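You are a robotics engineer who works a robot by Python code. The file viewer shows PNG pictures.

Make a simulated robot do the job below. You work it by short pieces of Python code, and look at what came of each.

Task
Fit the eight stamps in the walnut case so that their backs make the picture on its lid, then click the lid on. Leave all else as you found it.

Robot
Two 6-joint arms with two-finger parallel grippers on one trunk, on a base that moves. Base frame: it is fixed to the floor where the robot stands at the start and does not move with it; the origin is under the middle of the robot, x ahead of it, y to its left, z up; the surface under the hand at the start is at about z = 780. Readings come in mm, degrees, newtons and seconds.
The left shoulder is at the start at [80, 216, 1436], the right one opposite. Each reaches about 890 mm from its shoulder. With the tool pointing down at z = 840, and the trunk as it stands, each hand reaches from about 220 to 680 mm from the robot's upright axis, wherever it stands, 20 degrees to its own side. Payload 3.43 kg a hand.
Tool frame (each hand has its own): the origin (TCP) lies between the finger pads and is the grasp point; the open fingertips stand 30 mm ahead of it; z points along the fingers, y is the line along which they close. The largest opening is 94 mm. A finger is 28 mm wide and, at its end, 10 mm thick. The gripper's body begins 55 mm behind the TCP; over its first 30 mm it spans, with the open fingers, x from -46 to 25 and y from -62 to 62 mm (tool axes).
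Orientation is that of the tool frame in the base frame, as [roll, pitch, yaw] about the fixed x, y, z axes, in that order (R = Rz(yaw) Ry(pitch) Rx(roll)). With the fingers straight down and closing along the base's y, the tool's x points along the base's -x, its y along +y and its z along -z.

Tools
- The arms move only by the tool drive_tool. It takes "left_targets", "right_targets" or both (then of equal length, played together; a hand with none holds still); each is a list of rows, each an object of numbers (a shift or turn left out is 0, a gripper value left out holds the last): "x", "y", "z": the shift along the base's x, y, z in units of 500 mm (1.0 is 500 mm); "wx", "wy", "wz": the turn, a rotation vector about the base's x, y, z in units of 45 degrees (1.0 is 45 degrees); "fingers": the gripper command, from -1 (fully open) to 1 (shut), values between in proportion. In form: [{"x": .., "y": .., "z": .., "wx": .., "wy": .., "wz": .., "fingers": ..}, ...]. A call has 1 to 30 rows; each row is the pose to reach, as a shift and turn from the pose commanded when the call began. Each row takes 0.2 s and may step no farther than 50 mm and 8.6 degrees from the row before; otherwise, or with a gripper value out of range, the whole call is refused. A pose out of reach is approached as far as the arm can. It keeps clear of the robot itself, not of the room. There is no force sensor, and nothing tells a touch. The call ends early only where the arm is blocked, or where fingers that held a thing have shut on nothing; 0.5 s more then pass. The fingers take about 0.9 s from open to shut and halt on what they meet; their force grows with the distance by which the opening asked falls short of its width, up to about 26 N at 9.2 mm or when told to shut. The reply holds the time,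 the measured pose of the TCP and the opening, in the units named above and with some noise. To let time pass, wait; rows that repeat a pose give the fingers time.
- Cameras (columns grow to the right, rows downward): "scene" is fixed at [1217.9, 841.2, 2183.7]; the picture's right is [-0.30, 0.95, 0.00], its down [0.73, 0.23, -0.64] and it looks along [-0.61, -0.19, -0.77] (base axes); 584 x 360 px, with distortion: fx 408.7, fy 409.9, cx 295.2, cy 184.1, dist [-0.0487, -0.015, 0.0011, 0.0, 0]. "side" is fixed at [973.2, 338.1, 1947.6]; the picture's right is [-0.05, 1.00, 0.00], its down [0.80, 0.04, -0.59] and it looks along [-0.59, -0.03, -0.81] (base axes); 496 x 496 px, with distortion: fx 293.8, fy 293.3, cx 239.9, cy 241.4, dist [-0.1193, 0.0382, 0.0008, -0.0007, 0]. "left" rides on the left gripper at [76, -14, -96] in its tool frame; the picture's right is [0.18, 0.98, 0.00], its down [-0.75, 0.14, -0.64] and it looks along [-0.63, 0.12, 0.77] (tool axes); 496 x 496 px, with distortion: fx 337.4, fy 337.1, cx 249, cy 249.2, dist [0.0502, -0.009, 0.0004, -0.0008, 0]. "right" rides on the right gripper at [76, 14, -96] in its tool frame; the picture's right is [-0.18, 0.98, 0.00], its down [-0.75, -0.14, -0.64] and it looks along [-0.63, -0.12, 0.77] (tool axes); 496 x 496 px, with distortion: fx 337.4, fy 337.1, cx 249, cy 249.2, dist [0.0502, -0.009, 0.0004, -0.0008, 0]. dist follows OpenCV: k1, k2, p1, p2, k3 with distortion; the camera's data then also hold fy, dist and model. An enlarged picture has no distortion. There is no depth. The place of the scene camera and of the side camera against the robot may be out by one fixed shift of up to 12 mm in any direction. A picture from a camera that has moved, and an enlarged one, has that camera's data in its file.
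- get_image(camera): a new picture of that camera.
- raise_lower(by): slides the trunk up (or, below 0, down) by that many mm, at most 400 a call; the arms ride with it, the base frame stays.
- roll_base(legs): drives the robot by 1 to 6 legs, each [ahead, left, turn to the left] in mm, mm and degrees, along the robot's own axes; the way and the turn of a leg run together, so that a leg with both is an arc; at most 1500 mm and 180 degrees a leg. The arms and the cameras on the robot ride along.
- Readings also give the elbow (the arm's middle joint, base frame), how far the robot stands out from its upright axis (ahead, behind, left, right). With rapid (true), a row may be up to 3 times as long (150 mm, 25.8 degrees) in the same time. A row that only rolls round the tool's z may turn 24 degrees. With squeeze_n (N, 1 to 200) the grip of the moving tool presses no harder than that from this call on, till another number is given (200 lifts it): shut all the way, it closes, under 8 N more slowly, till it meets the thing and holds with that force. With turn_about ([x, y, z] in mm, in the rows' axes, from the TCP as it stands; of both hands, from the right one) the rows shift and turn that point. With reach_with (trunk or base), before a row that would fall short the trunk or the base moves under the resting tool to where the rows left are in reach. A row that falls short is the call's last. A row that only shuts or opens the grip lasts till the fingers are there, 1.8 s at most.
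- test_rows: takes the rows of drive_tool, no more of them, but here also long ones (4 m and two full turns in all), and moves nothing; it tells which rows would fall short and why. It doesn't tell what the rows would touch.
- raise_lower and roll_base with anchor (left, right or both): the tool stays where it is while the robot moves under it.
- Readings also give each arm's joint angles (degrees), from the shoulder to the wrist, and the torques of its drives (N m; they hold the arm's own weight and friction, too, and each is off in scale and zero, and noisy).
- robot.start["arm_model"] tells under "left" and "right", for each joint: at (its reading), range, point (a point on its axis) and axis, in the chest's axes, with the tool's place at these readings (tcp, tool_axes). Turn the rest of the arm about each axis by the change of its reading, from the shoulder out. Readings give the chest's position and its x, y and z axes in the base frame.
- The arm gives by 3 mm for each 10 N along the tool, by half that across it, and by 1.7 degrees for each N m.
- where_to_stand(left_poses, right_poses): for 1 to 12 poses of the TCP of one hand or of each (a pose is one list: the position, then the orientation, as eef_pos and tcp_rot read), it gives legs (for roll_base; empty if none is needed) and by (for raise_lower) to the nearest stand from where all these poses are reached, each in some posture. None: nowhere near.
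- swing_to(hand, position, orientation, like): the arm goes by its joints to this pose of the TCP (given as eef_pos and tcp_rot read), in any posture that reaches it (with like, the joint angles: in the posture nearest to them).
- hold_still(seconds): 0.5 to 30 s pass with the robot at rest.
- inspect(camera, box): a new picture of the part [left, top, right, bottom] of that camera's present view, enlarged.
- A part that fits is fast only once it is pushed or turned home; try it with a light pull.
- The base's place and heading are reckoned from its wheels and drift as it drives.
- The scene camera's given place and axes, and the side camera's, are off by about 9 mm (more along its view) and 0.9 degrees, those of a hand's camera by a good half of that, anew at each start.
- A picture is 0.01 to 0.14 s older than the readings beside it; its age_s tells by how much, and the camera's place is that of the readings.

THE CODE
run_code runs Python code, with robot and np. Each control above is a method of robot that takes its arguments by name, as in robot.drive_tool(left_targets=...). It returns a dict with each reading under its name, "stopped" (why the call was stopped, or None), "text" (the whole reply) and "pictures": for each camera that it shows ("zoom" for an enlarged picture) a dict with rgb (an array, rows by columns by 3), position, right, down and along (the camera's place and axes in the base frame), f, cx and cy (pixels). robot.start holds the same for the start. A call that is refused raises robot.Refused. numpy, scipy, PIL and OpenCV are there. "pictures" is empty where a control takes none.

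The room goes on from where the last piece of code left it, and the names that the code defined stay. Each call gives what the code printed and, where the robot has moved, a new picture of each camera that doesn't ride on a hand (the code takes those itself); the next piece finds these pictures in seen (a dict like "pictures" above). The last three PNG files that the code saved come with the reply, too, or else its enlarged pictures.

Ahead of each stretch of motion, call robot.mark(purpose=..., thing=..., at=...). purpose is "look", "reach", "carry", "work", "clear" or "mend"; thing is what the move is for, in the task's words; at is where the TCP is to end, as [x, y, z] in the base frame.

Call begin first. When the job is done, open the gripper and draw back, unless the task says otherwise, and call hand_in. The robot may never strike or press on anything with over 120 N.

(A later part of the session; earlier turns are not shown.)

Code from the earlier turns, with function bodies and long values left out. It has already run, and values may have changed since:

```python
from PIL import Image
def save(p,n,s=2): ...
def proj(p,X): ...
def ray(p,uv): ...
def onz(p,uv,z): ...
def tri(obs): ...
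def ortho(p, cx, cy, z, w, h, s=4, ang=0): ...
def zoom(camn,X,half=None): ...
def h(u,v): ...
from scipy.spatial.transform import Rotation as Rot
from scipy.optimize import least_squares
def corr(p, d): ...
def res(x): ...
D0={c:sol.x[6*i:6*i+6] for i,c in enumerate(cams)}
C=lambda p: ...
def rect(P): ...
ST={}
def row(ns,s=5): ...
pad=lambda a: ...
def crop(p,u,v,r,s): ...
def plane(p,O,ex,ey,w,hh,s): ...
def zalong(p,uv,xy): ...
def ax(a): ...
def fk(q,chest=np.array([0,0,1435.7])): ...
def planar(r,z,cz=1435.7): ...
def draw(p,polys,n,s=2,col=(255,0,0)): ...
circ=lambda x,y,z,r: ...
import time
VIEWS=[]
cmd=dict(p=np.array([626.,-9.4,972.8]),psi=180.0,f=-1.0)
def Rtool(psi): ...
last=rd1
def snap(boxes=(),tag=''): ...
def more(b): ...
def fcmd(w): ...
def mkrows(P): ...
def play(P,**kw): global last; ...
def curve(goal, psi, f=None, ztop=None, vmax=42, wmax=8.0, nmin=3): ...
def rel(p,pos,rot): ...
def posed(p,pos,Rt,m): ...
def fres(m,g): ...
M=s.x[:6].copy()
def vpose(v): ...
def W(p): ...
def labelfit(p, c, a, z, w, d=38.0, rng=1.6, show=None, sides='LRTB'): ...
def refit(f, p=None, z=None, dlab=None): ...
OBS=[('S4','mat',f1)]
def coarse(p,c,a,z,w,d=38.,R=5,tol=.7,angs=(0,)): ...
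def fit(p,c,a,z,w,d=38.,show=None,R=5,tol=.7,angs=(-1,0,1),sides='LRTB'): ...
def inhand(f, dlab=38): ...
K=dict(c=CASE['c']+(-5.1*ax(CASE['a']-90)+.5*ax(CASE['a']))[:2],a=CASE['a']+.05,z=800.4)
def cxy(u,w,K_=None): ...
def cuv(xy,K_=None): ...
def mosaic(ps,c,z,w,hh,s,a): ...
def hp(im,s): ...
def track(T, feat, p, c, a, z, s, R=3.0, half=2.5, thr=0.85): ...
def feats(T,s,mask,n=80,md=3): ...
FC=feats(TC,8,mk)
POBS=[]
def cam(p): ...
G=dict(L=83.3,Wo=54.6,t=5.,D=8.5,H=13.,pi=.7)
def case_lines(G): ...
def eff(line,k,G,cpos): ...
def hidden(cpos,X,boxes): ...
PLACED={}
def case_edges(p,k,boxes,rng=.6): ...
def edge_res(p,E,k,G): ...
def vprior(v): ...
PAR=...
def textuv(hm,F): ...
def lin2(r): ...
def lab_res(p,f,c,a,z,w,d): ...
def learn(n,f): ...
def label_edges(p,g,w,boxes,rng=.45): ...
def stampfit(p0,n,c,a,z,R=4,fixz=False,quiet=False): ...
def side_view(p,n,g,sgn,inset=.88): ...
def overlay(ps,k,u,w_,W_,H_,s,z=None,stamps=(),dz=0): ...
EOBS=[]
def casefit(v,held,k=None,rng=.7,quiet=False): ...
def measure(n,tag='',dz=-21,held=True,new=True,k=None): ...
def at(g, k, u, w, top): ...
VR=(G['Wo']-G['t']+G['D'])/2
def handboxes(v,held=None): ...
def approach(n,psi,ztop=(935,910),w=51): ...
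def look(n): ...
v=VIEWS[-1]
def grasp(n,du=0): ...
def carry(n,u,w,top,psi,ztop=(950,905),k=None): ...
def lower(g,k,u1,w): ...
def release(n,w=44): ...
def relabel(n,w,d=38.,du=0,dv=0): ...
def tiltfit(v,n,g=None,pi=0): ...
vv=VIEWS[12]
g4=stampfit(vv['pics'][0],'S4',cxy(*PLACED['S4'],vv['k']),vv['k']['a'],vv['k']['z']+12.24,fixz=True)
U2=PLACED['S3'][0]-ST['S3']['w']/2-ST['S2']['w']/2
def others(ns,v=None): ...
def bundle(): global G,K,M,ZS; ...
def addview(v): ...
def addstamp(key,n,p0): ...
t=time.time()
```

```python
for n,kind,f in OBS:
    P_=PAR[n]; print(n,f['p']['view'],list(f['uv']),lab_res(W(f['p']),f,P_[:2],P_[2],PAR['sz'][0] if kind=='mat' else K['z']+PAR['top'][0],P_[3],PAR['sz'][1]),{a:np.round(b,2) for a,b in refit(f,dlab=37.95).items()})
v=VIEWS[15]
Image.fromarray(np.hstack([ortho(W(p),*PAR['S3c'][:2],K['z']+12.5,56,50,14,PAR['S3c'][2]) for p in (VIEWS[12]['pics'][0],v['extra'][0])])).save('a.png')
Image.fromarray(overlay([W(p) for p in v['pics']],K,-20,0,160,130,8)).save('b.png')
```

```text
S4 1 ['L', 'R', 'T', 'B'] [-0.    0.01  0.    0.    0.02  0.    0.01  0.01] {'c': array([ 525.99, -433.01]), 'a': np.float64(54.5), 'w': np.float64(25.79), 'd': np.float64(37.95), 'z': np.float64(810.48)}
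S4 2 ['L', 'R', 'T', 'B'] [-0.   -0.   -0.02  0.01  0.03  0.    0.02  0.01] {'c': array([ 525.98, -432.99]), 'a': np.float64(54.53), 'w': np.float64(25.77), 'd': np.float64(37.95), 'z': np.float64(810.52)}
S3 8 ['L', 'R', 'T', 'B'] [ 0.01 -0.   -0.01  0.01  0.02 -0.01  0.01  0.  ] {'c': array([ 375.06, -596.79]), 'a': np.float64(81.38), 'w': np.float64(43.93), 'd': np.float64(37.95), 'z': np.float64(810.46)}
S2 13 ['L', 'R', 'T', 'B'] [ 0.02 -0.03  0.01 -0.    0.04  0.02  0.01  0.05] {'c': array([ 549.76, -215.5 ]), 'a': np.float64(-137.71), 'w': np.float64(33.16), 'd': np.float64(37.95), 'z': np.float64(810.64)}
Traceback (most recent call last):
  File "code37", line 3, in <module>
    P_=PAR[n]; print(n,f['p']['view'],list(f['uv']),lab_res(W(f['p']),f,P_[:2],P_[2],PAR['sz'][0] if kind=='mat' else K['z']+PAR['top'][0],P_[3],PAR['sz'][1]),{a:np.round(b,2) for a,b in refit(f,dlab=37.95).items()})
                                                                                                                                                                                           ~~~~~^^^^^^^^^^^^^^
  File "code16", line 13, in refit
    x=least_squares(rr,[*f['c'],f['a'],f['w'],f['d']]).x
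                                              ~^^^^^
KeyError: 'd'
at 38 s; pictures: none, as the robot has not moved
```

```python
for n,kind,f in OBS[4:]:
    f['d']=38;P_=PAR[n]; print(n,f['p']['view'],list(f['uv']),lab_res(W(f['p']),f,P_[:2],P_[2],PAR['sz'][0] if kind=='mat' else K['z']+PAR['top'][0],P_[3],PAR['sz'][1]),{a:np.round(b,2) for a,b in refit(f,dlab=37.95).items()})
v=VIEWS[15]
Image.fromarray(np.hstack([ortho(W(p),*PAR['S3c'][:2],K['z']+12.5,56,50,14,PAR['S3c'][2]) for p in (VIEWS[12]['pics'][0],v['extra'][0])])).save('a.png')
Image.fromarray(overlay([W(p) for p in v['pics']],K,-20,0,160,130,8)).save('b.png')
```

```text
S3c 12 ['T', 'L', 'B', 'R'] [-0.09 -0.02 -0.13 -0.16 -0.11 -0.07  0.   -0.08] {'c': array([703.47, -41.16]), 'a': np.float64(-37.86), 'w': np.float64(43.77), 'd': np.float64(37.95), 'z': np.float64(816.84)}
S3c 15 ['T', 'L', 'B', 'R'] [-0.03 -0.01  0.07  0.13 -0.01  0.01  0.01  0.03] {'c': array([703.83, -40.81]), 'a': np.float64(-37.91), 'w': np.float64(43.93), 'd': np.float64(37.95), 'z': np.float64(817.2)}
S4c 7 ['T', 'L', 'B', 'R'] [-0.04 -0.02  0.02  0.01 -0.05  0.   -0.33 -0.38] {'c': array([679.89, -70.41]), 'a': np.float64(-38.2), 'w': np.float64(25.69), 'd': np.float64(37.95), 'z': np.float64(817.1)}
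at 38 s; pictures: a.png, b.png
```

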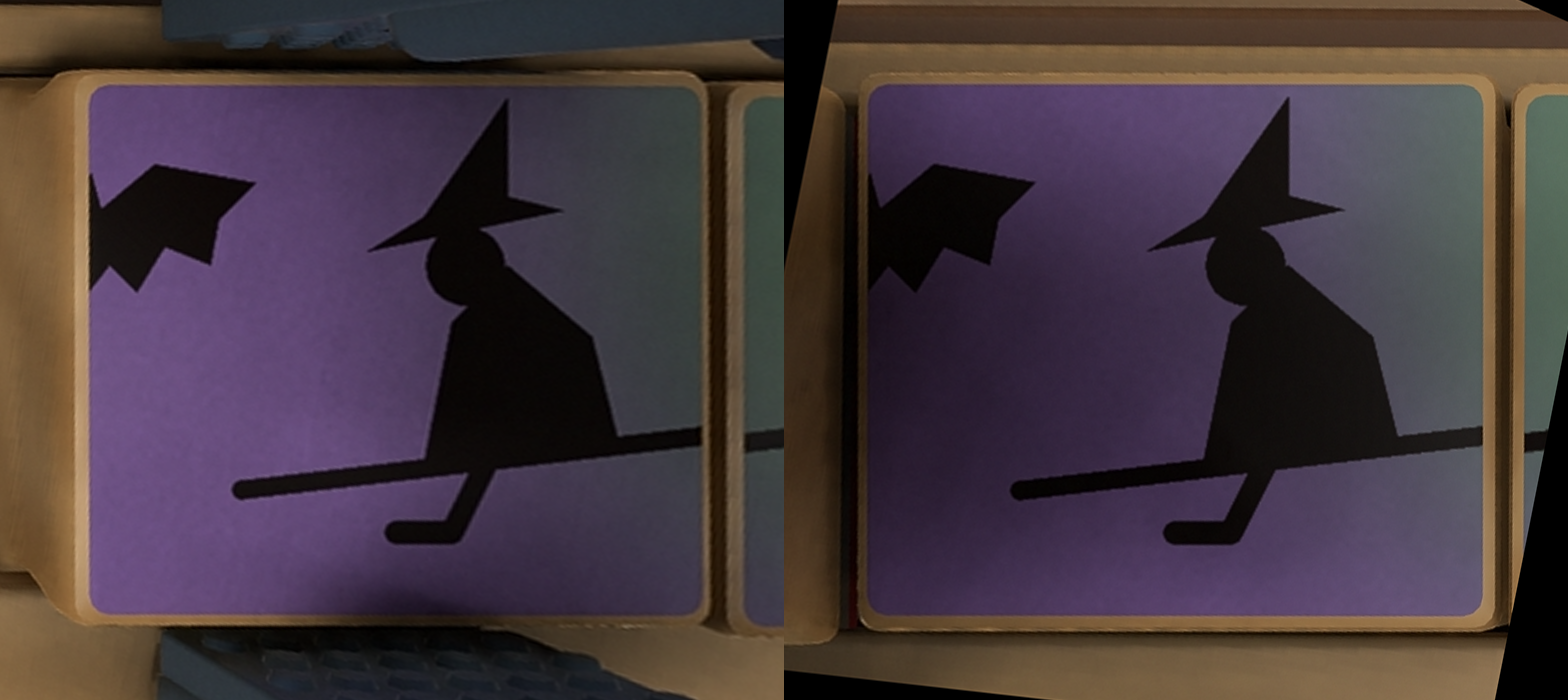

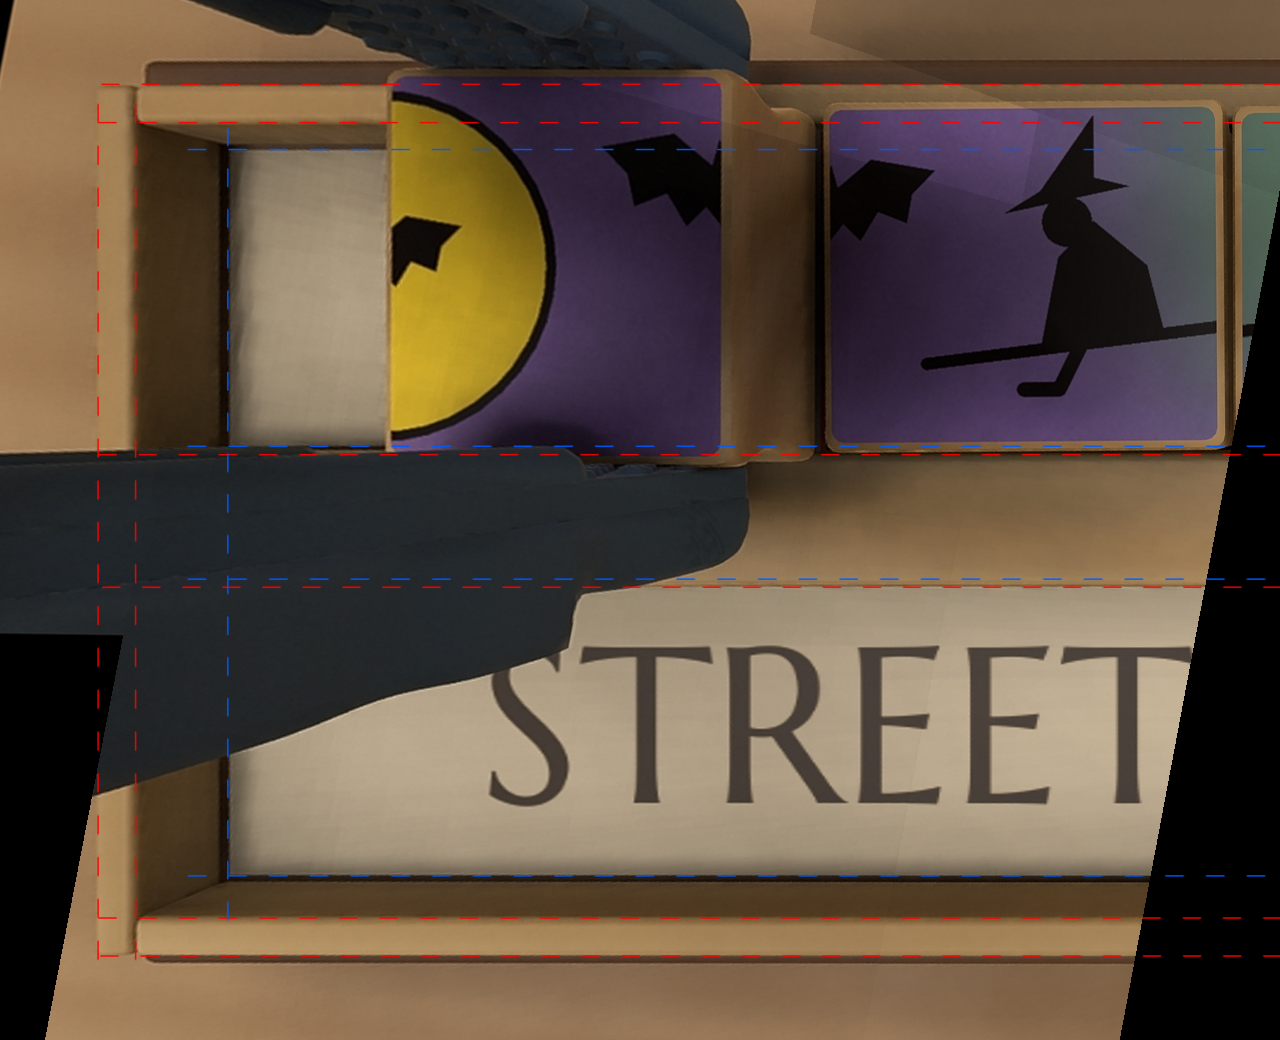

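```python
from types import SimpleNamespace
def least_squares(fun,x0,loss='linear',f_scale=1,**kw):
    x=np.array(x0,float)
    for it in range(8):
        r=np.array(fun(x)); J=np.array([(np.array(fun(x+1e-3*e))-r)/1e-3 for e in np.eye(len(x))]).T; d=np.zeros(len(x)); w=np.ones(len(r))
        for j in range(30):
            if j or it:
                z=((r+J@d)/f_scale)**2; w={'linear':np.ones(len(r)),'soft_l1':(1+z)**-.5,'cauchy':1/(1+z)}[loss]
            d=np.linalg.lstsq(J*np.sqrt(w)[:,None],-r*np.sqrt(w),rcond=None)[0]
        x=x+d
        if abs(d).max()<3e-3: break
    return SimpleNamespace(x=x,fun=np.array(fun(x)),jac=J*np.sqrt(w)[:,None],cost=.5*(r*r).sum())
bundle()
g,k=measure('S2',new=False)
for n in ('S3','S4'): print(n,cuv(PAR[n+'c'][:2]))
```

```text
m [ 0.68  0.58  3.26 -0.11 -0.38 -0.22] +- [0.28 0.16 0.5  0.04 0.05 0.07]
g [ 0.58 13.68 29.97] +- [0.14 0.07 0.3 ]
side [-1.73 -2.8   3.67  0.79 -0.3   0.6 ] +- [4.29 4.45 3.73 0.21 0.19 0.13]
scene [-0.65  5.06 -3.81  0.29 -0.31 -0.32] +- [4.17 3.9  4.95 0.12 0.14 0.09]
k [700.7    1.73 -38.42 804.25] +- [0.27 0.28 0.08 0.58]
G [83.35 54.79  5.18  8.44 11.44  0.51] +- [0.25 0.16 0.03 0.03 0.04 0.02]
hom [-0.3  -0.3  -0.52  0.01 -0.53  0.78  0.21  0.01] +- [0.29 0.05 0.06 0.04 0.29 0.01 0.09 0.09]
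sz [811.11  37.88] +- [0.6  0.11]
0 [ 0.48 -0.25 -0.04  0.07  0.01 -0.03] tcp-cmd [-0.51  0.19 -0.03]
1 [ 0.24  0.09 -0.    0.    0.    0.01] tcp-cmd [0.91 1.04 0.32]
2 [-0.24 -0.09  0.08 -0.   -0.01 -0.01] tcp-cmd [ 1.25  0.18 -0.94]
4 [ 0.12 -0.28 -0.62  0.04  0.09 -0.02] tcp-cmd [ 2.33  1.31 -1.17]
S4 [ 525.76 -432.75   54.52   25.74] +- [0.47 0.46 0.11 0.09]
7 [-0.68  0.63  0.22  0.03  0.02  0.07] tcp-cmd [ 2.04  0.79 -0.86]
8 [ 0.    0.    0.09  0.   -0.   -0.  ] tcp-cmd [2.19 1.08 0.23]
10 [ 0.38 -0.04  0.25  0.02  0.   -0.02] tcp-cmd [ 1.81  0.77 -0.52]
12 [-0.11  0.24  0.21 -0.02  0.01 -0.02] tcp-cmd [ 1.59  0.84 -0.57]
13 [ 0.    0.   -0.17  0.01 -0.01  0.  ] tcp-cmd [1.69 0.28 0.18]
15 [-0.24 -0.25 -0.07  0.03  0.06  0.04] tcp-cmd [ 0.15  0.05 -1.07]
S3 [ 374.75 -596.67   81.41   43.85] +- [0.66 0.61 0.13 0.15]
S2 [ 549.6  -215.18 -137.69   33.1 ] +- [0.62 0.64 0.14 0.12]
S3c [703.93 -41.   -37.97  43.82] +- [0.26 0.27 0.09 0.13]
S4c [680.06 -70.29 -38.49  25.68] +- [0.27 0.29 0.13 0.09]
top [12.91] +- [0.09]
{'fing': (17, 0.81), 'm': (6, 0.7), 'fix': (12, 0.6), 'views': (60, 0.44), 'text': (948, 0.3), 'edge': (306, 0.67), 'lab': (56, 0.33)}
case vs K [-0.01  0.  ] da 0.01 dz -0.01 text 40 rms 0.49 {'oT': -0.03, 'iT': -0.05, 'pT': 0.07, 'dB': 0.02, 'oL': -0.09, 'iL': -0.28, 'pL': 0.09, 'oB': 0.0, 'iB': 0.07, 'pB': 0.0}
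S2 c [729.46  -7.01] a -38.55 z 833.12 n 8 ['T', 'R'] rms 0.027 | to TCP: right,up [-0.51  0.04] dz -20.19
IN CASE u,v [-11.02  27.97] da -0.14 top over rim 28.88 | case in cmd frame [700.56   1.69] 805.32
S3 [31.47 29.09]
S4 [69.25 28.59]
at 38 s; pictures: none, as the robot has not moved
```

```python
DL=37.88; TOP=12.9
for n,i in (('S4',1),('S3',2),('S2',3)): learn(n,OBS[i][2]); print(n,ST[n]['w'])
PLACED['S3']=cuv(PAR['S3c'][:2]);PLACED['S4']=np.array([69.5,28.6])
def others(ns,v=None):
    v=v or VIEWS[-1]; k=v['k']; o={}
    for n in ns:
        X=np.r_[cxy(*PLACED[n],k),k['z']+TOP]; uv=proj(W(v['full']),[X+sx*(ST[n]['w']/2+3)*ax(k['a']-90)+sy*23*ax(k['a']) for sx in(1,-1) for sy in (1,-1)])
        b=np.clip(np.r_[uv.min(0),uv.max(0)],0,496)
        if min(b[2:]-b[:2])<40: continue
        p=more(b); v['pics'].pop(); v.setdefault('extra',[]).append(p)
        try: gg=stampfit(p,n,X[:2],k['a'],X[2],fixz=True,quiet=True); o[n]=cuv(gg['c'],k); print('  ',n,o[n],'da %.2f'%(gg['a']-k['a']))
        except Exception as e: print(n,'not seen')
    return o
g,k=measure('S2',new=False)
def lower(g,k,u1,w):
    u0=cuv(g['c'],k)[0]; t0=g['z']-k['z']
    play([at(g,k,u0+(u1-u0)*s,w,t) for s,t in ((0,t0-1.5),(.05,t0-3.5),(.2,21),(.45,17.5),(.7,15),(.9,13.8),(1,13.3))])
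lower(g,k,-7.5,VR)
g,k=measure('S2',dz=-20.4); others(['S3']); save(VIEWS[-1]['full'],'a.png')
```

```text
S4 27.492002970190114
S3 45.62100939920304
S2 34.860658953746785
case vs K [-0.01  0.  ] da 0.01 dz -0.01 text 40 rms 0.49 {'oT': -0.03, 'iT': -0.05, 'pT': 0.06, 'dB': 0.02, 'oL': -0.09, 'iL': -0.28, 'pL': 0.09, 'oB': 0.0, 'iB': 0.07, 'pB': 0.0}
S2 c [729.36  -7.09] a -38.56 z 833.32 n 8 ['T', 'R'] rms 0.029 | to TCP: right,up [-0.38  0.01] dz -20.00
IN CASE u,v [-10.89  27.94] da -0.14 top over rim 29.07 | case in cmd frame [700.56   1.69] 805.32
rows 7 stopped None cmd [727.69 -10.74 838.61] 231.68 err [ 1.91 -0.26 -0.51] [179.9, 0.0, -128.2] w 39.5 
   q [-8.4, 18.5, 0.0, 67.1, 0.1, -85.6, -43.4] tq [-0.36, 21.75, 0.16, 7.46, -0.14, 0.14, 0.0] chest [190.0, 137.3, 1436.1]
case vs K [-0.5   0.47] da 0.03 dz 1.02 text 42 rms 0.33 {'oT': -0.02, 'iT': -0.03, 'pT': 0.09, 'dB': 0.01, 'pL': -0.08, 'oB': 0.05, 'iB': 0.06, 'pB': 0.0}
S2 c [729.65  -9.97] a -38.10 z 819.16 n 8 ['T', 'R'] rms 0.028 | to TCP: right,up [-0.36  0.01] dz -19.93
IN CASE u,v [-8.3  29.48] da 0.29 top over rim 13.88 | case in cmd frame [699.65   1.34] 804.8
   S3 [32.24 29.13] da 0.21
at 40 s; pictures: scene, side, a.png
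```

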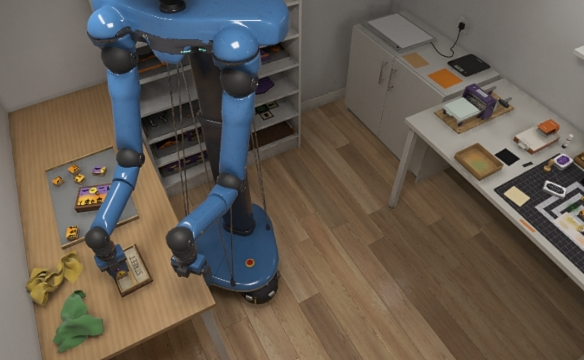

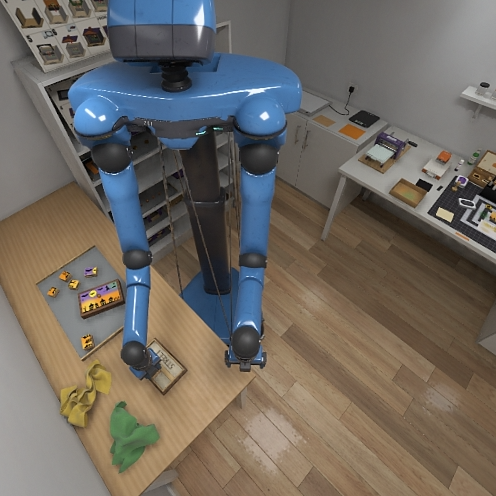

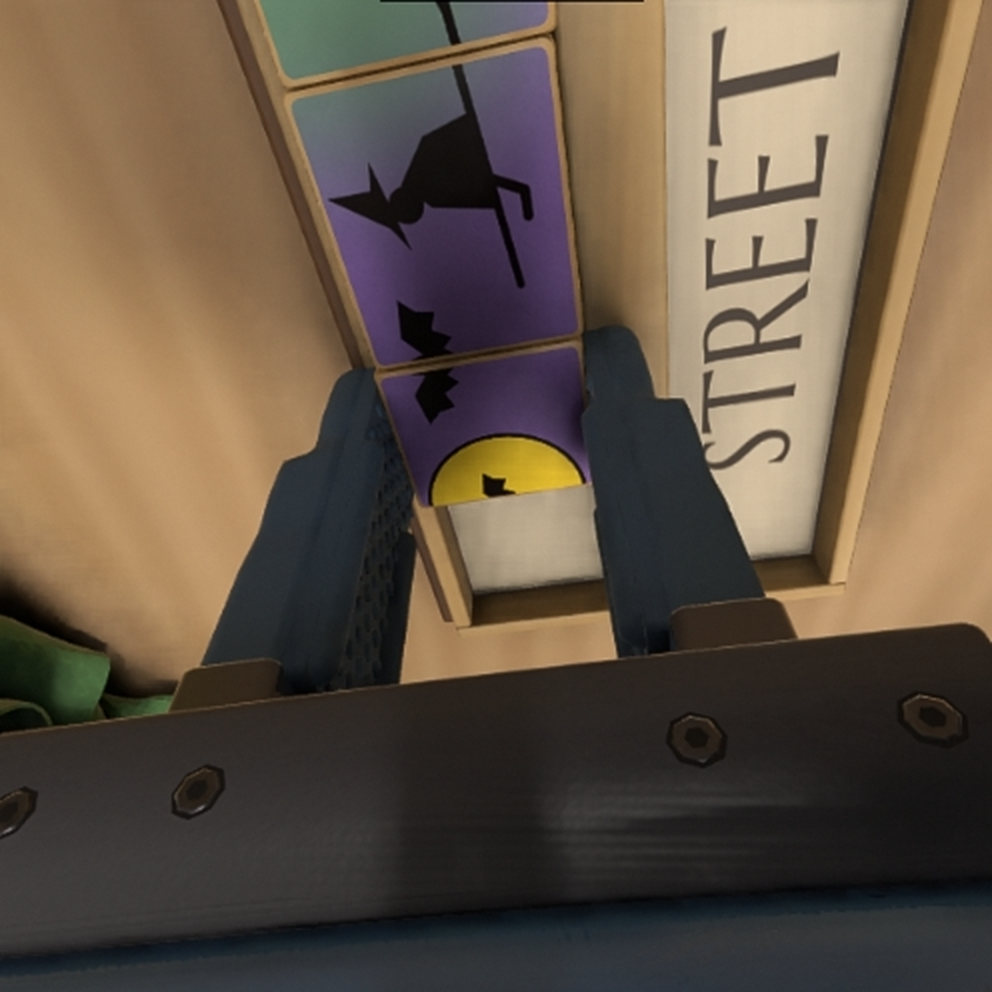

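```python
def setdown(n,g,k,u,w,top=13.0,wo=44):
    q=at(g,k,u,w,top); q[3]=cmd['psi']
    play([q]); return release(n,wo)
g,k=setdown('S2',g,k,-7.3,29.3)
o=others(['S3']); PLACED.update(o); print('room',PLACED['S2'][0]-ST['S2']['w']/2+G['L'])
```

```text
rows 1 stopped None cmd [726.92 -11.41 837.73] 231.68 err [2.58 0.41 0.27] [-180.0, 0.1, -128.2] w 39.5 
   q [-8.5, 18.4, 0.0, 67.2, 0.1, -85.6, -43.4] tq [0.9, 19.47, 0.16, 7.44, -0.11, -0.09, -0.07] chest [190.1, 137.1, 1436.1]
rows 1 stopped None cmd [726.92 -11.41 837.73] 231.68 err [ 1.48  0.31 -0.03] [-180.0, 0.0, -128.2] w 45.8 
   q [-8.4, 18.3, 0.0, 67.2, 0.1, -85.5, -43.4] tq [0.05, 20.92, 0.22, 8.01, -0.06, 0.09, -0.03] chest [190.1, 137.2, 1436.1]
case vs K [-0.25  0.6 ] da 0.01 dz 0.78 text 40 rms 0.41 {'oT': -0.03, 'iT': -0.02, 'pT': 0.1, 'qT': 0.01, 'dB': 0.0, 'pL': -0.16, 'oB': 0.06, 'iB': 0.06, 'pB': 0.01}
S2 c [729.49  -9.97] a -38.15 z 818.11 n 8 ['T', 'B', 'R'] rms 0.031 | to TCP: right,up [-1.55  0.25] dz -19.70
IN CASE u,v [-8.47 29.23] da 0.27 top over rim 13.07 | case in cmd frame [699.91   1.17] 804.96
   S3 [32.21 29.03] da 0.20
room 57.4513150628202
at 42 s; pictures: scene, side, c.png
```

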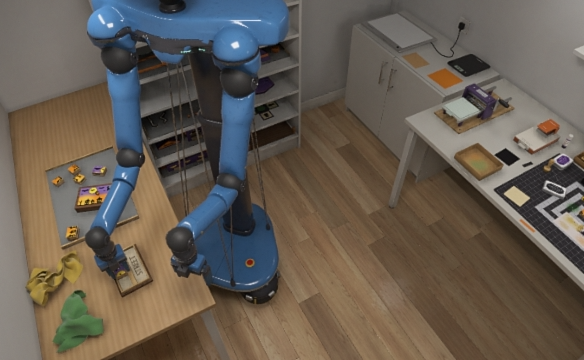

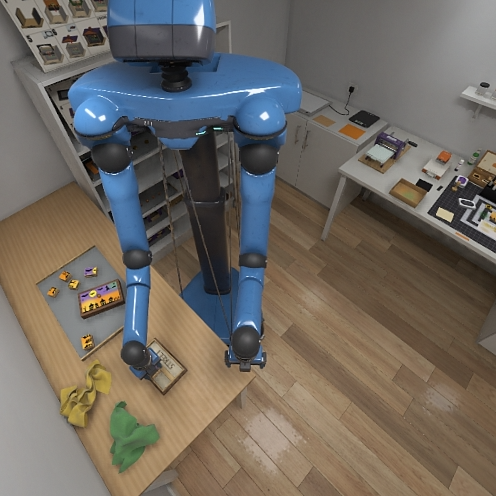

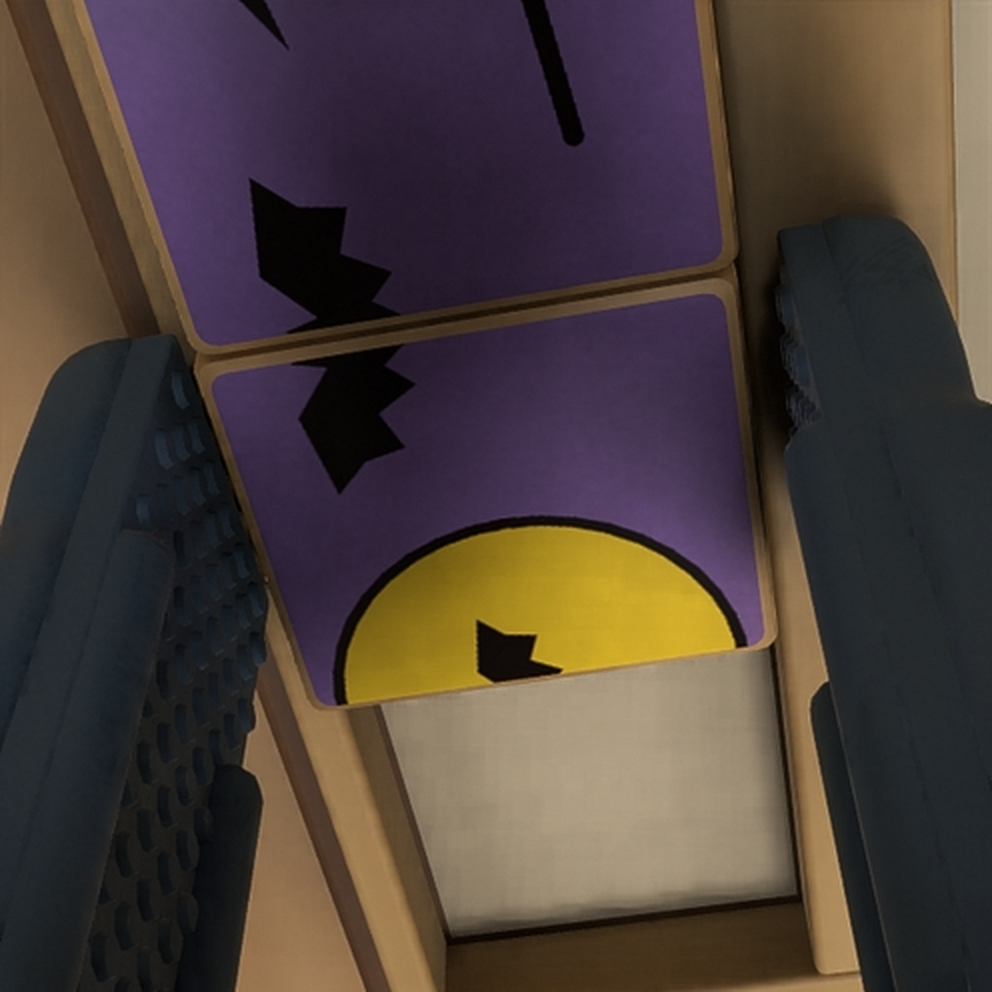

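```python
def learn(n,f):
    g=refit(f,dlab=DL); ST[n]['lw']=g['w']; ST[n]['w']=g['w']+2.05
    T=ortho(W(f['p']),*g['c'],g['z'],round(g['w']+16),54,10,g['a']); mk=np.zeros(T.shape[:2]); mk[105:-105,105:-105]=1
    ST[n]['T']=T; ST[n]['F']=feats(T,10,mk,25,2.5); return g
for n in ('S4','S3','S2'): ST[n]['w']=ST[n]['lw']+2.05
def look(n):
    v=snap([(135,80,355,300),(0,0,496,330)],n+' hover'); v['fit']=vprior(v); save(v['full'],'a.png'); p=W(v['pics'][0])
    c,a,w,d=coarse(p,ST[n]['c'],ST[n]['a'],ZS,ST[n]['w']-1.8,37.9,5,.8,(-2,-1,0,1,2))
    f=labelfit(p,c,a,ZS,w,d,.35,'b.png'); v['f']=f
    g=refit(f,dlab=DL); print(g,'to TCP',g['c']-v['fit'][0][:2]); return g
g=approach('S1',ST['S1']['a']+270,ztop=(935,915))
```

```text
[[727.0, -12.0, 851.0, 232.0], [723.0, -15.0, 878.0, 231.0], [701.0, -36.0, 903.0, 224.0], [676.0, -59.0, 912.0, 216.0], [348.0, -369.0, 903.0, 115.0], [323.0, -393.0, 893.0, 107.0], [310.0, -405.0, 874.0, 103.0], [309.0, -405.0, 860.0, 103.0]]
right hand would fall short: row 13, 14, 15, 16, 17, 18, 19, 20 (row 13: the arm would meet the robot's body; short by 10.0 mm and 2.0 degrees; another posture of the arm reaches the last pose; with reach_with the robot looks for a place from which the rows are in reach)
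at 42 s; pictures: scene, side
```

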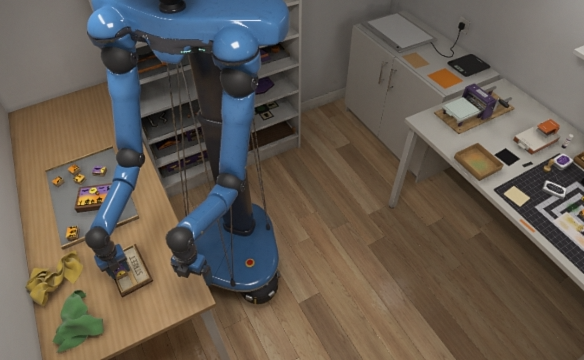

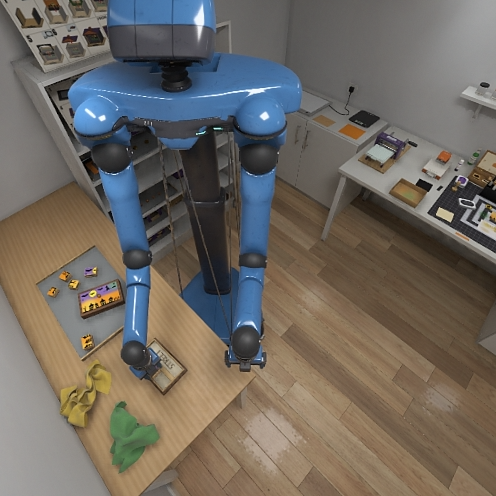

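```python
SH=np.array([270.,-79.])
def curve(goal,psi,f=None,ztop=None,vmax=42,wmax=8.0,nmin=3,arc=None,start=None):
    s0=start or cmd; a=s0['p'];b=np.array(goal,float); f=s0['f'] if f is None else f
    z1,z2=(ztop,ztop) if np.isscalar(ztop) else ztop
    from math import comb
    t=np.linspace(0,1,2001); B=[comb(5,i)*t**i*(1-t)**(5-i) for i in range(6)]
    s=B[3]+B[4]+B[5]; z=B[0]*a[2]+(B[1]+B[2])*z1+(B[3]+B[4])*z2+B[5]*b[2]
    xy=a[:2]+s[:,None]*(b[:2]-a[:2]); A,Bb=complex(*(a[:2]-SH)),complex(*(b[:2]-SH))
    pol=(abs(A)+s*(abs(Bb)-abs(A)))*np.exp(1j*(np.angle(A)+s*np.angle(Bb/A))); pol=np.c_[pol.real,pol.imag]+SH
    for m in ([arc] if arc is not None else np.linspace(0,1,11)):
        q=xy+m*(pol-xy)
        if np.linalg.norm(q-SH,axis=1).min()>=min(315,abs(A),abs(Bb))-1: break
    Q=np.c_[q,z,s0['psi']+s*(psi-s0['psi']),s0['f']+s*(f-s0['f'])]
    d=np.diff(Q,axis=0); s=np.r_[0,np.cumsum(np.maximum(np.linalg.norm(d[:,:3],axis=1)/vmax,abs(d[:,3])/wmax))]
    n=nmin
    while True:
        k=np.arange(n); w=np.minimum(1,np.minimum(k+1,n-k)/3.)
        if w.sum()>=s[-1]: break
        n+=1
    ss=np.cumsum(w)/w.sum()*s[-1]
    return np.array([np.interp(ss,s,Q[:,j]) for j in range(5)]).T
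P=curve([309,-405,860],103,fcmd(51),ztop=(935,915))
print(robot.test_rows(right_targets=mkrows(list(P)+[[309,-405,830,103,0]]))['text'])
for psi in (117,-63+360):
    P=curve([441,-309,890],psi,fcmd(51),ztop=(935,915))
    print(robot.test_rows(right_targets=mkrows(list(P)+[[441,-309,850,psi,0],[441,-309,910,psi,0]]))['text'])
```

```text
every row is in reach
every row is in reach
every row is in reach
at 42 s; pictures: scene, side
```

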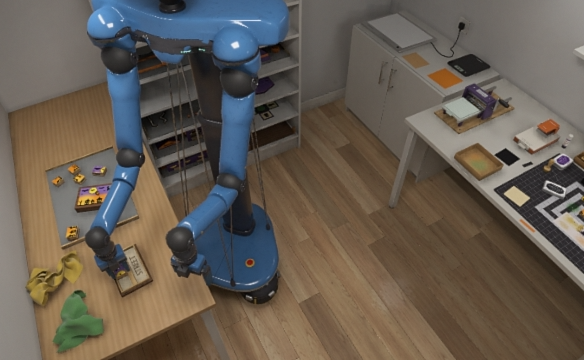

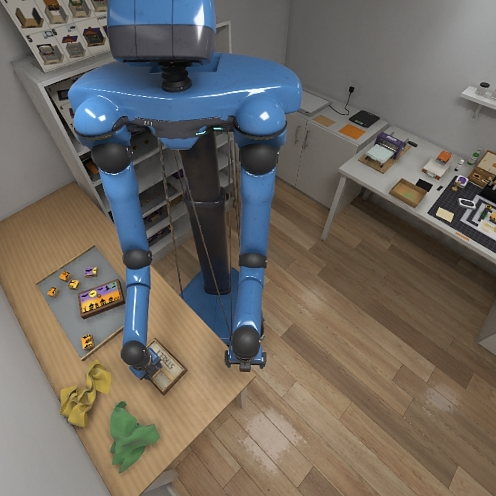

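```python
g=approach('S1',ST['S1']['a']+270,ztop=(935,915))
```

```text
[[727.0, -12.0, 851.0, 232.0], [725.0, -17.0, 878.0, 231.0], [713.0, -45.0, 902.0, 224.0], [696.0, -79.0, 912.0, 216.0], [354.0, -388.0, 903.0, 115.0], [325.0, -400.0, 893.0, 107.0], [310.0, -405.0, 874.0, 103.0], [309.0, -405.0, 860.0, 103.0]]
rows 20 stopped None cmd [ 309.15 -405.34  860.  ] 102.91 err [-0.65  0.34 -0.7 ] [179.8, 0.0, 103.1] w 51.8 
   q [83.3, -4.4, 0.0, 99.7, 0.2, -95.4, -6.4] tq [-0.72, 10.28, 0.25, 8.25, -0.1, 0.09, -0.01] chest [189.8, 137.1, 1436.1]
label c [ 310.41 -403.69] a -166.60 w 52.96 d 37.93 rms 0.025 {'L': 34, 'R': 25, 'T': 49, 'B': 49}
{'c': array([ 310.4 , -403.58]), 'a': np.float64(-166.59778667543782), 'w': np.float64(52.88783740330022), 'd': np.float64(37.8800000000009), 'z': np.float64(811.3107112588783)} to TCP [2.01 0.73]
at 46 s; pictures: scene, side, a.png, b.png
```

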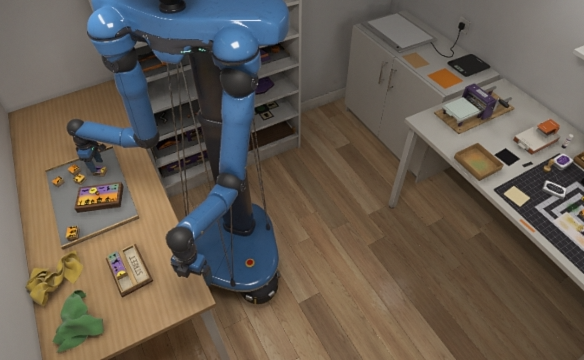

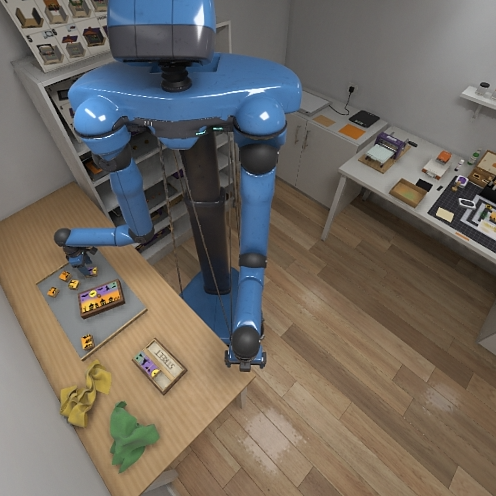

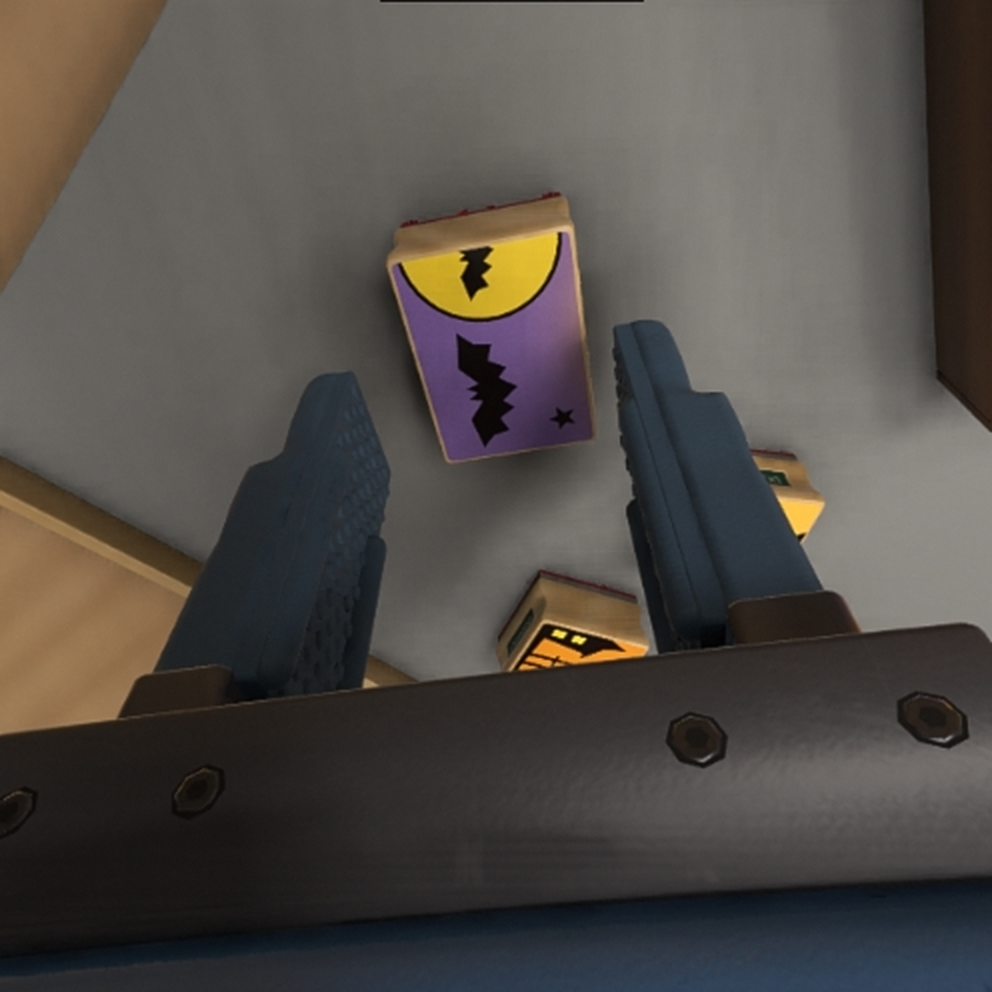

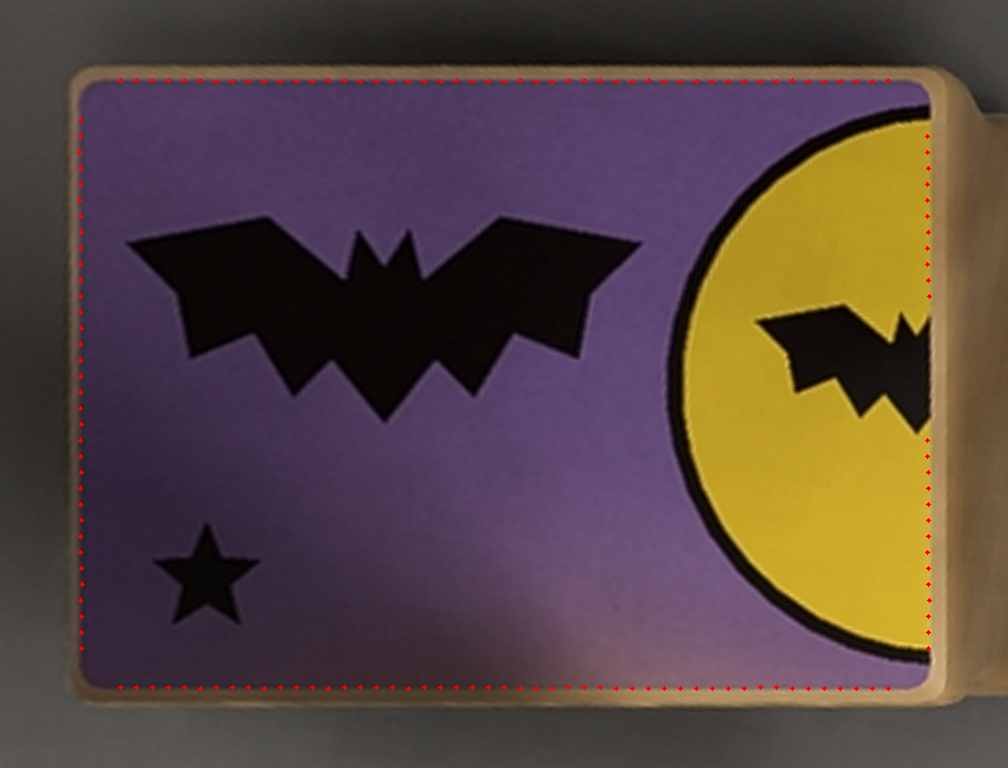

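```python
grasp('S1')
o,dz,da=ST['S1']['hand']
KR=dict(c=np.array([700.3,1.5]),a=-38.45,z=805.1); KL=dict(c=np.array([698.9,.8]),a=-38.45,z=804.9)
if abs(dz+21)<1.5 and abs(o).max()<2.5 and last['right_grip_width']>37:
    KC=KR; g,k=carry('S1',-57.7,VR,28.5,231.6,ztop=(955,905)); others(['S2','S3']); tiltfit(VIEWS[-1],'S1')
```

```text
rows 5 stopped None cmd [ 311.16 -404.62  832.71] 103.19 err [ 0.74  0.42 -0.01] [179.9, 0.0, 103.1] w 39.3 
   q [82.7, -4.1, 0.0, 94.5, 0.1, -90.5, -5.9] tq [-0.21, 11.07, 0.28, 7.49, -0.04, 0.08, -0.06] chest [189.8, 137.1, 1436.1]
S1 c [ 312.   -403.08] a -166.72 z 810.82 n 25 ['T', 'L', 'B', 'R'] rms 0.025 | to TCP: right,up [1.09 0.07] dz -21.22
(array([1.09, 0.07]), np.float64(-21.21993789170915), np.float64(0.09372921117517308)) width 54.937837403300215
[[311.0, -405.0, 847.0, 103.0], [313.0, -404.0, 874.0, 104.0], [335.0, -397.0, 908.0, 109.0], [367.0, -384.0, 921.0, 117.0], [751.0, 7.0, 888.0, 227.0], [759.0, 28.0, 873.0, 231.0], [760.0, 30.0, 859.0, 232.0], [760.0, 30.0, 855.0, 232.0]]
rows 21 stopped None cmd [759.51  29.55 854.82] 231.51 err [ 0.49  0.15 -0.62] [179.9, 0.1, -128.5] w 39.3 
   q [-12.5, 25.3, 0.0, 59.6, 0.2, -84.7, -38.9] tq [0.08, 25.0, 0.49, 7.6, -0.08, 0.14, 0.02] chest [190.0, 137.3, 1436.1]
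case vs K [-0.16  0.24] da 0.01 dz 0.23 text 10 rms 0.57 {'dB': -0.0, 'oT': 0.02, 'oB': -0.01, 'iB': 0.06, 'pB': -0.0, 'oL': 0.06, 'iL': -0.19, 'pL': 0.16}
S1 c [759.26  30.12] a -38.36 z 833.04 n 25 ['T', 'L', 'B', 'R'] rms 0.035 | to TCP: right,up [1.11 0.07] dz -21.07
IN CASE u,v [-58.47  28.  ] da 0.05 top over rim 28.56 | case in cmd frame [700.61   0.23] 805.19
   S2 [-8.48 29.31] da 0.36
S1  20 shift r,u,z [-0.08  0.01 -0.14] tilt about right, up(+ = right side down), yaw [ 0.2   0.17 -0.01] rms 0.027
at 53 s; pictures: scene, side, a.png
```

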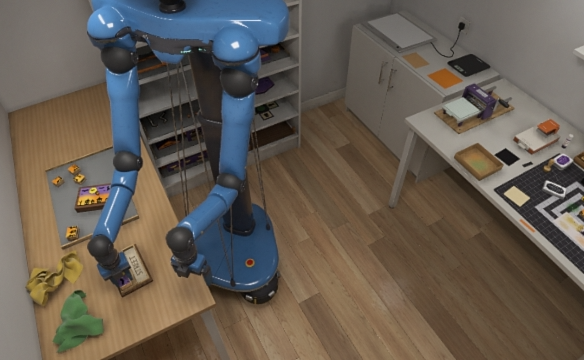

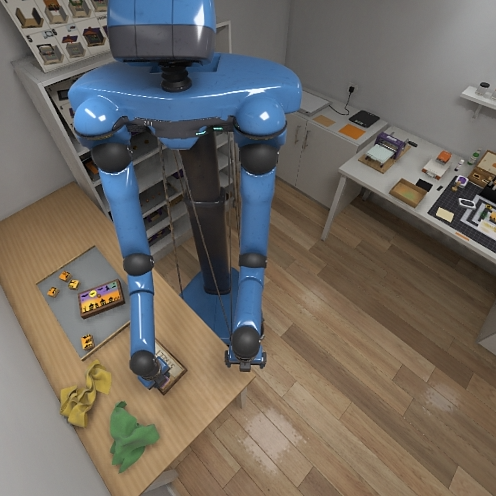

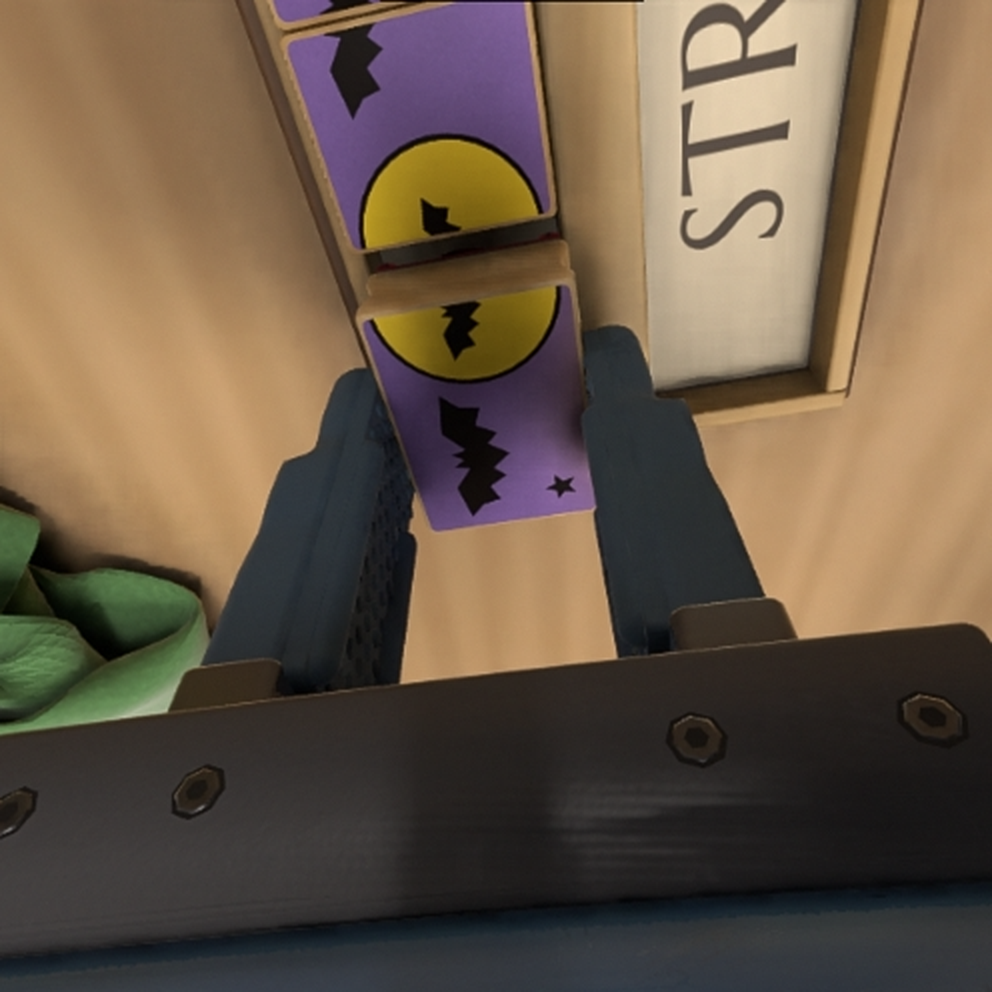

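```python
play([at(g,k,-56,VR-.3,27.5),at(g,k,-54.1,VR,26.3)])
g,k=measure('S1',dz=-21); u,w=cuv(g['c'],k)
if abs(u+54.4)<.9 and abs(w-VR)<.5:
    play([at(g,k,-54.2,VR,t) for t in (24,21,17.5,14.7,13.3)])
    g,k=measure('S1',dz=-21); others(['S2'])
save(VIEWS[-1]['full'],'a.png')
```

```text
rows 2 stopped None cmd [757.57  25.51 852.56] 231.45 err [-0.37  1.09 -0.06] [179.9, 0.2, -128.5] w 39.3 
   q [-12.1, 24.8, 0.0, 60.1, 0.2, -84.7, -39.4] tq [0.0, 24.66, 0.33, 7.49, -0.1, 0.17, -0.01] chest [190.0, 137.0, 1436.1]
case vs K [-0.39 -0.02] da 0.03 dz 0.17 text 13 rms 0.54 {'dB': 0.01, 'oT': -0.01, 'oB': -0.03, 'iB': 0.06, 'pB': -0.01, 'oL': -0.01, 'iL': -0.22, 'pL': 0.09}
S1 c [757.43  25.51] a -38.41 z 831.77 n 25 ['T', 'L', 'B', 'R'] rms 0.043 | to TCP: right,up [1.13 0.05] dz -20.96
IN CASE u,v [-53.49  29.71] da -0.01 top over rim 27.35 | case in cmd frame [700.4    1.14] 804.25
at 54 s; pictures: scene, side, a.png
```

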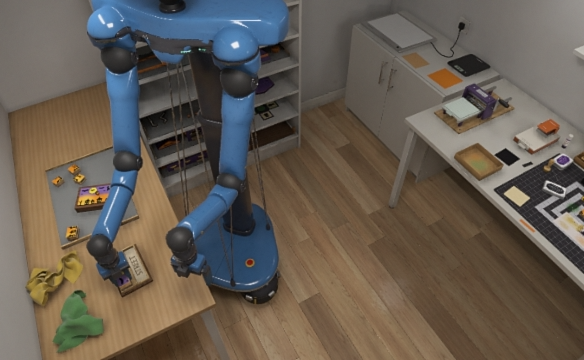

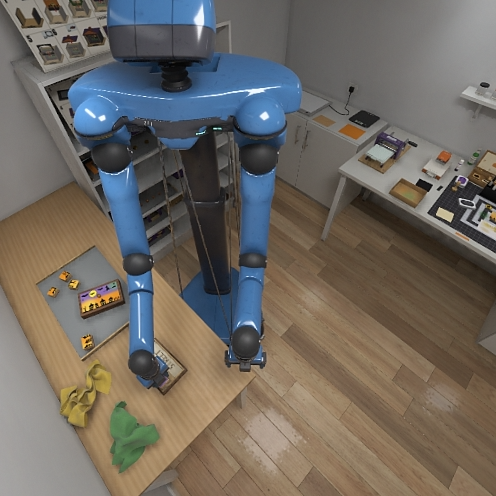

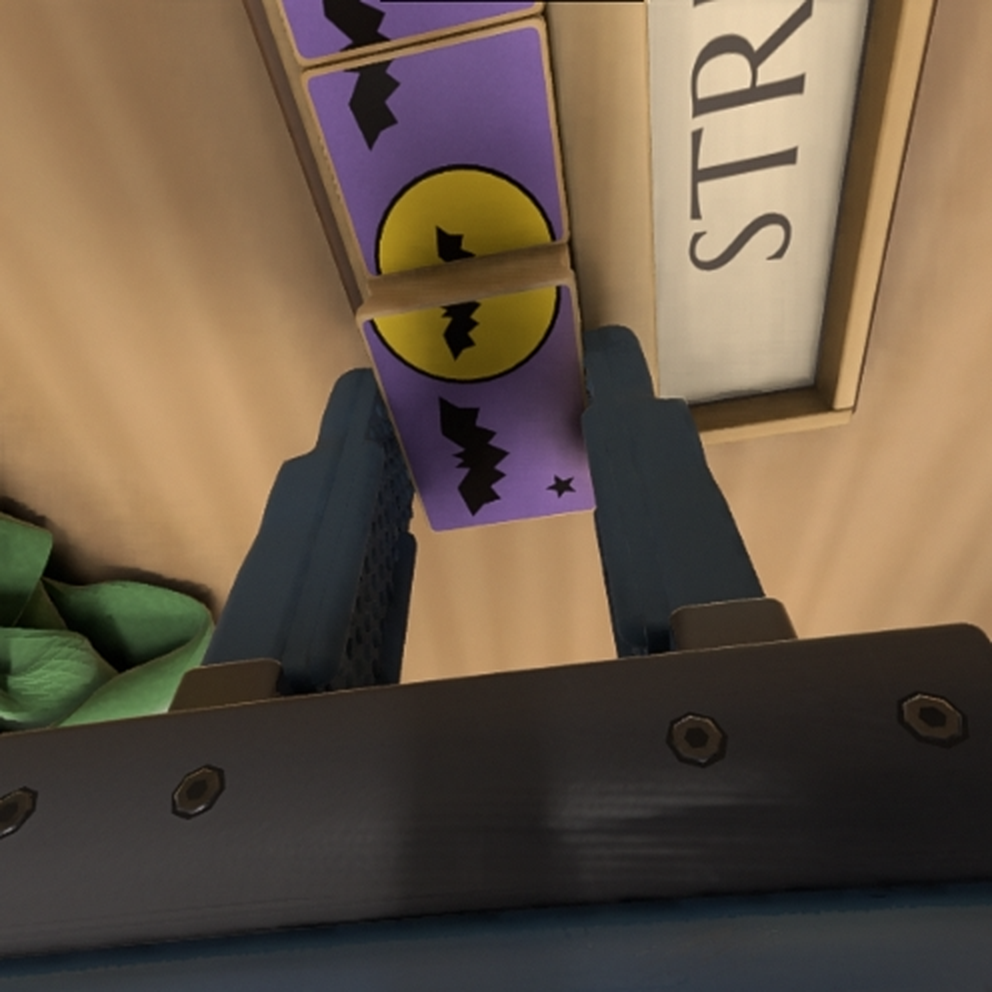

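```python
play([at(g,k,-54.0,VR+.05,t) for t in (26,24,21)])
g,k=measure('S1',dz=-21)
if g['z']-k['z']<22.3:
    play([at(g,k,-54.0,VR+.05,t) for t in (17.5,14.7,13.2)])
    g,k=measure('S1',dz=-21); others(['S2'])
save(VIEWS[-1]['full'],'a.png')
```

```text
rows 3 stopped None cmd [757.37  26.33 846.22] 231.46 err [ 3.13 -0.73 -0.32] [179.9, 0.2, -128.5] w 39.3 
   q [-12.1, 25.1, 0.0, 58.4, 0.2, -83.3, -39.3] tq [0.13, 23.29, 0.2, 8.16, -0.04, 0.17, -0.08] chest [190.1, 137.1, 1436.1]
case vs K [-0.17  0.87] da 0.05 dz 0.38 text 14 rms 0.50 {'dB': 0.0, 'oT': 0.0, 'oB': -0.03, 'iB': 0.07, 'pB': 0.0, 'oL': 0.04, 'iL': -0.16, 'pL': 0.13}
S1 c [758.02  25.51] a -38.38 z 825.12 n 25 ['T', 'L', 'B', 'R'] rms 0.038 | to TCP: right,up [1.11 0.07] dz -21.03
IN CASE u,v [-54.06  29.3 ] da -0.00 top over rim 20.49 | case in cmd frame [700.2    1.23] 804.69
rows 3 stopped None cmd [757.13  26.45 838.92] 231.47 err [ 2.37 -0.15 -0.82] [179.9, 0.2, -128.5] w 39.3 
   q [-12.1, 25.6, 0.0, 56.3, 0.2, -81.8, -39.4] tq [0.06, 24.06, 0.08, 8.17, -0.06, 0.12, -0.01] chest [190.0, 137.1, 1436.1]
case vs K [0.01 0.54] da 0.03 dz 0.23 text 14 rms 0.49 {'oT': 0.01, 'dB': -0.01, 'oB': 0.02, 'iB': 0.06, 'pB': -0.0, 'oL': 0.02, 'iL': -0.18, 'pL': 0.1}
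S1 c [757.76  25.44] a -38.40 z 817.82 n 25 ['T', 'L', 'B', 'R'] rms 0.038 | to TCP: right,up [1.11 0.06] dz -21.02
IN CASE u,v [-54.03  29.45] da -0.00 top over rim 13.33 | case in cmd frame [699.84   1.48] 804.57
   S2 [-8.43 29.27] da 0.33
at 56 s; pictures: scene, side, a.png
```

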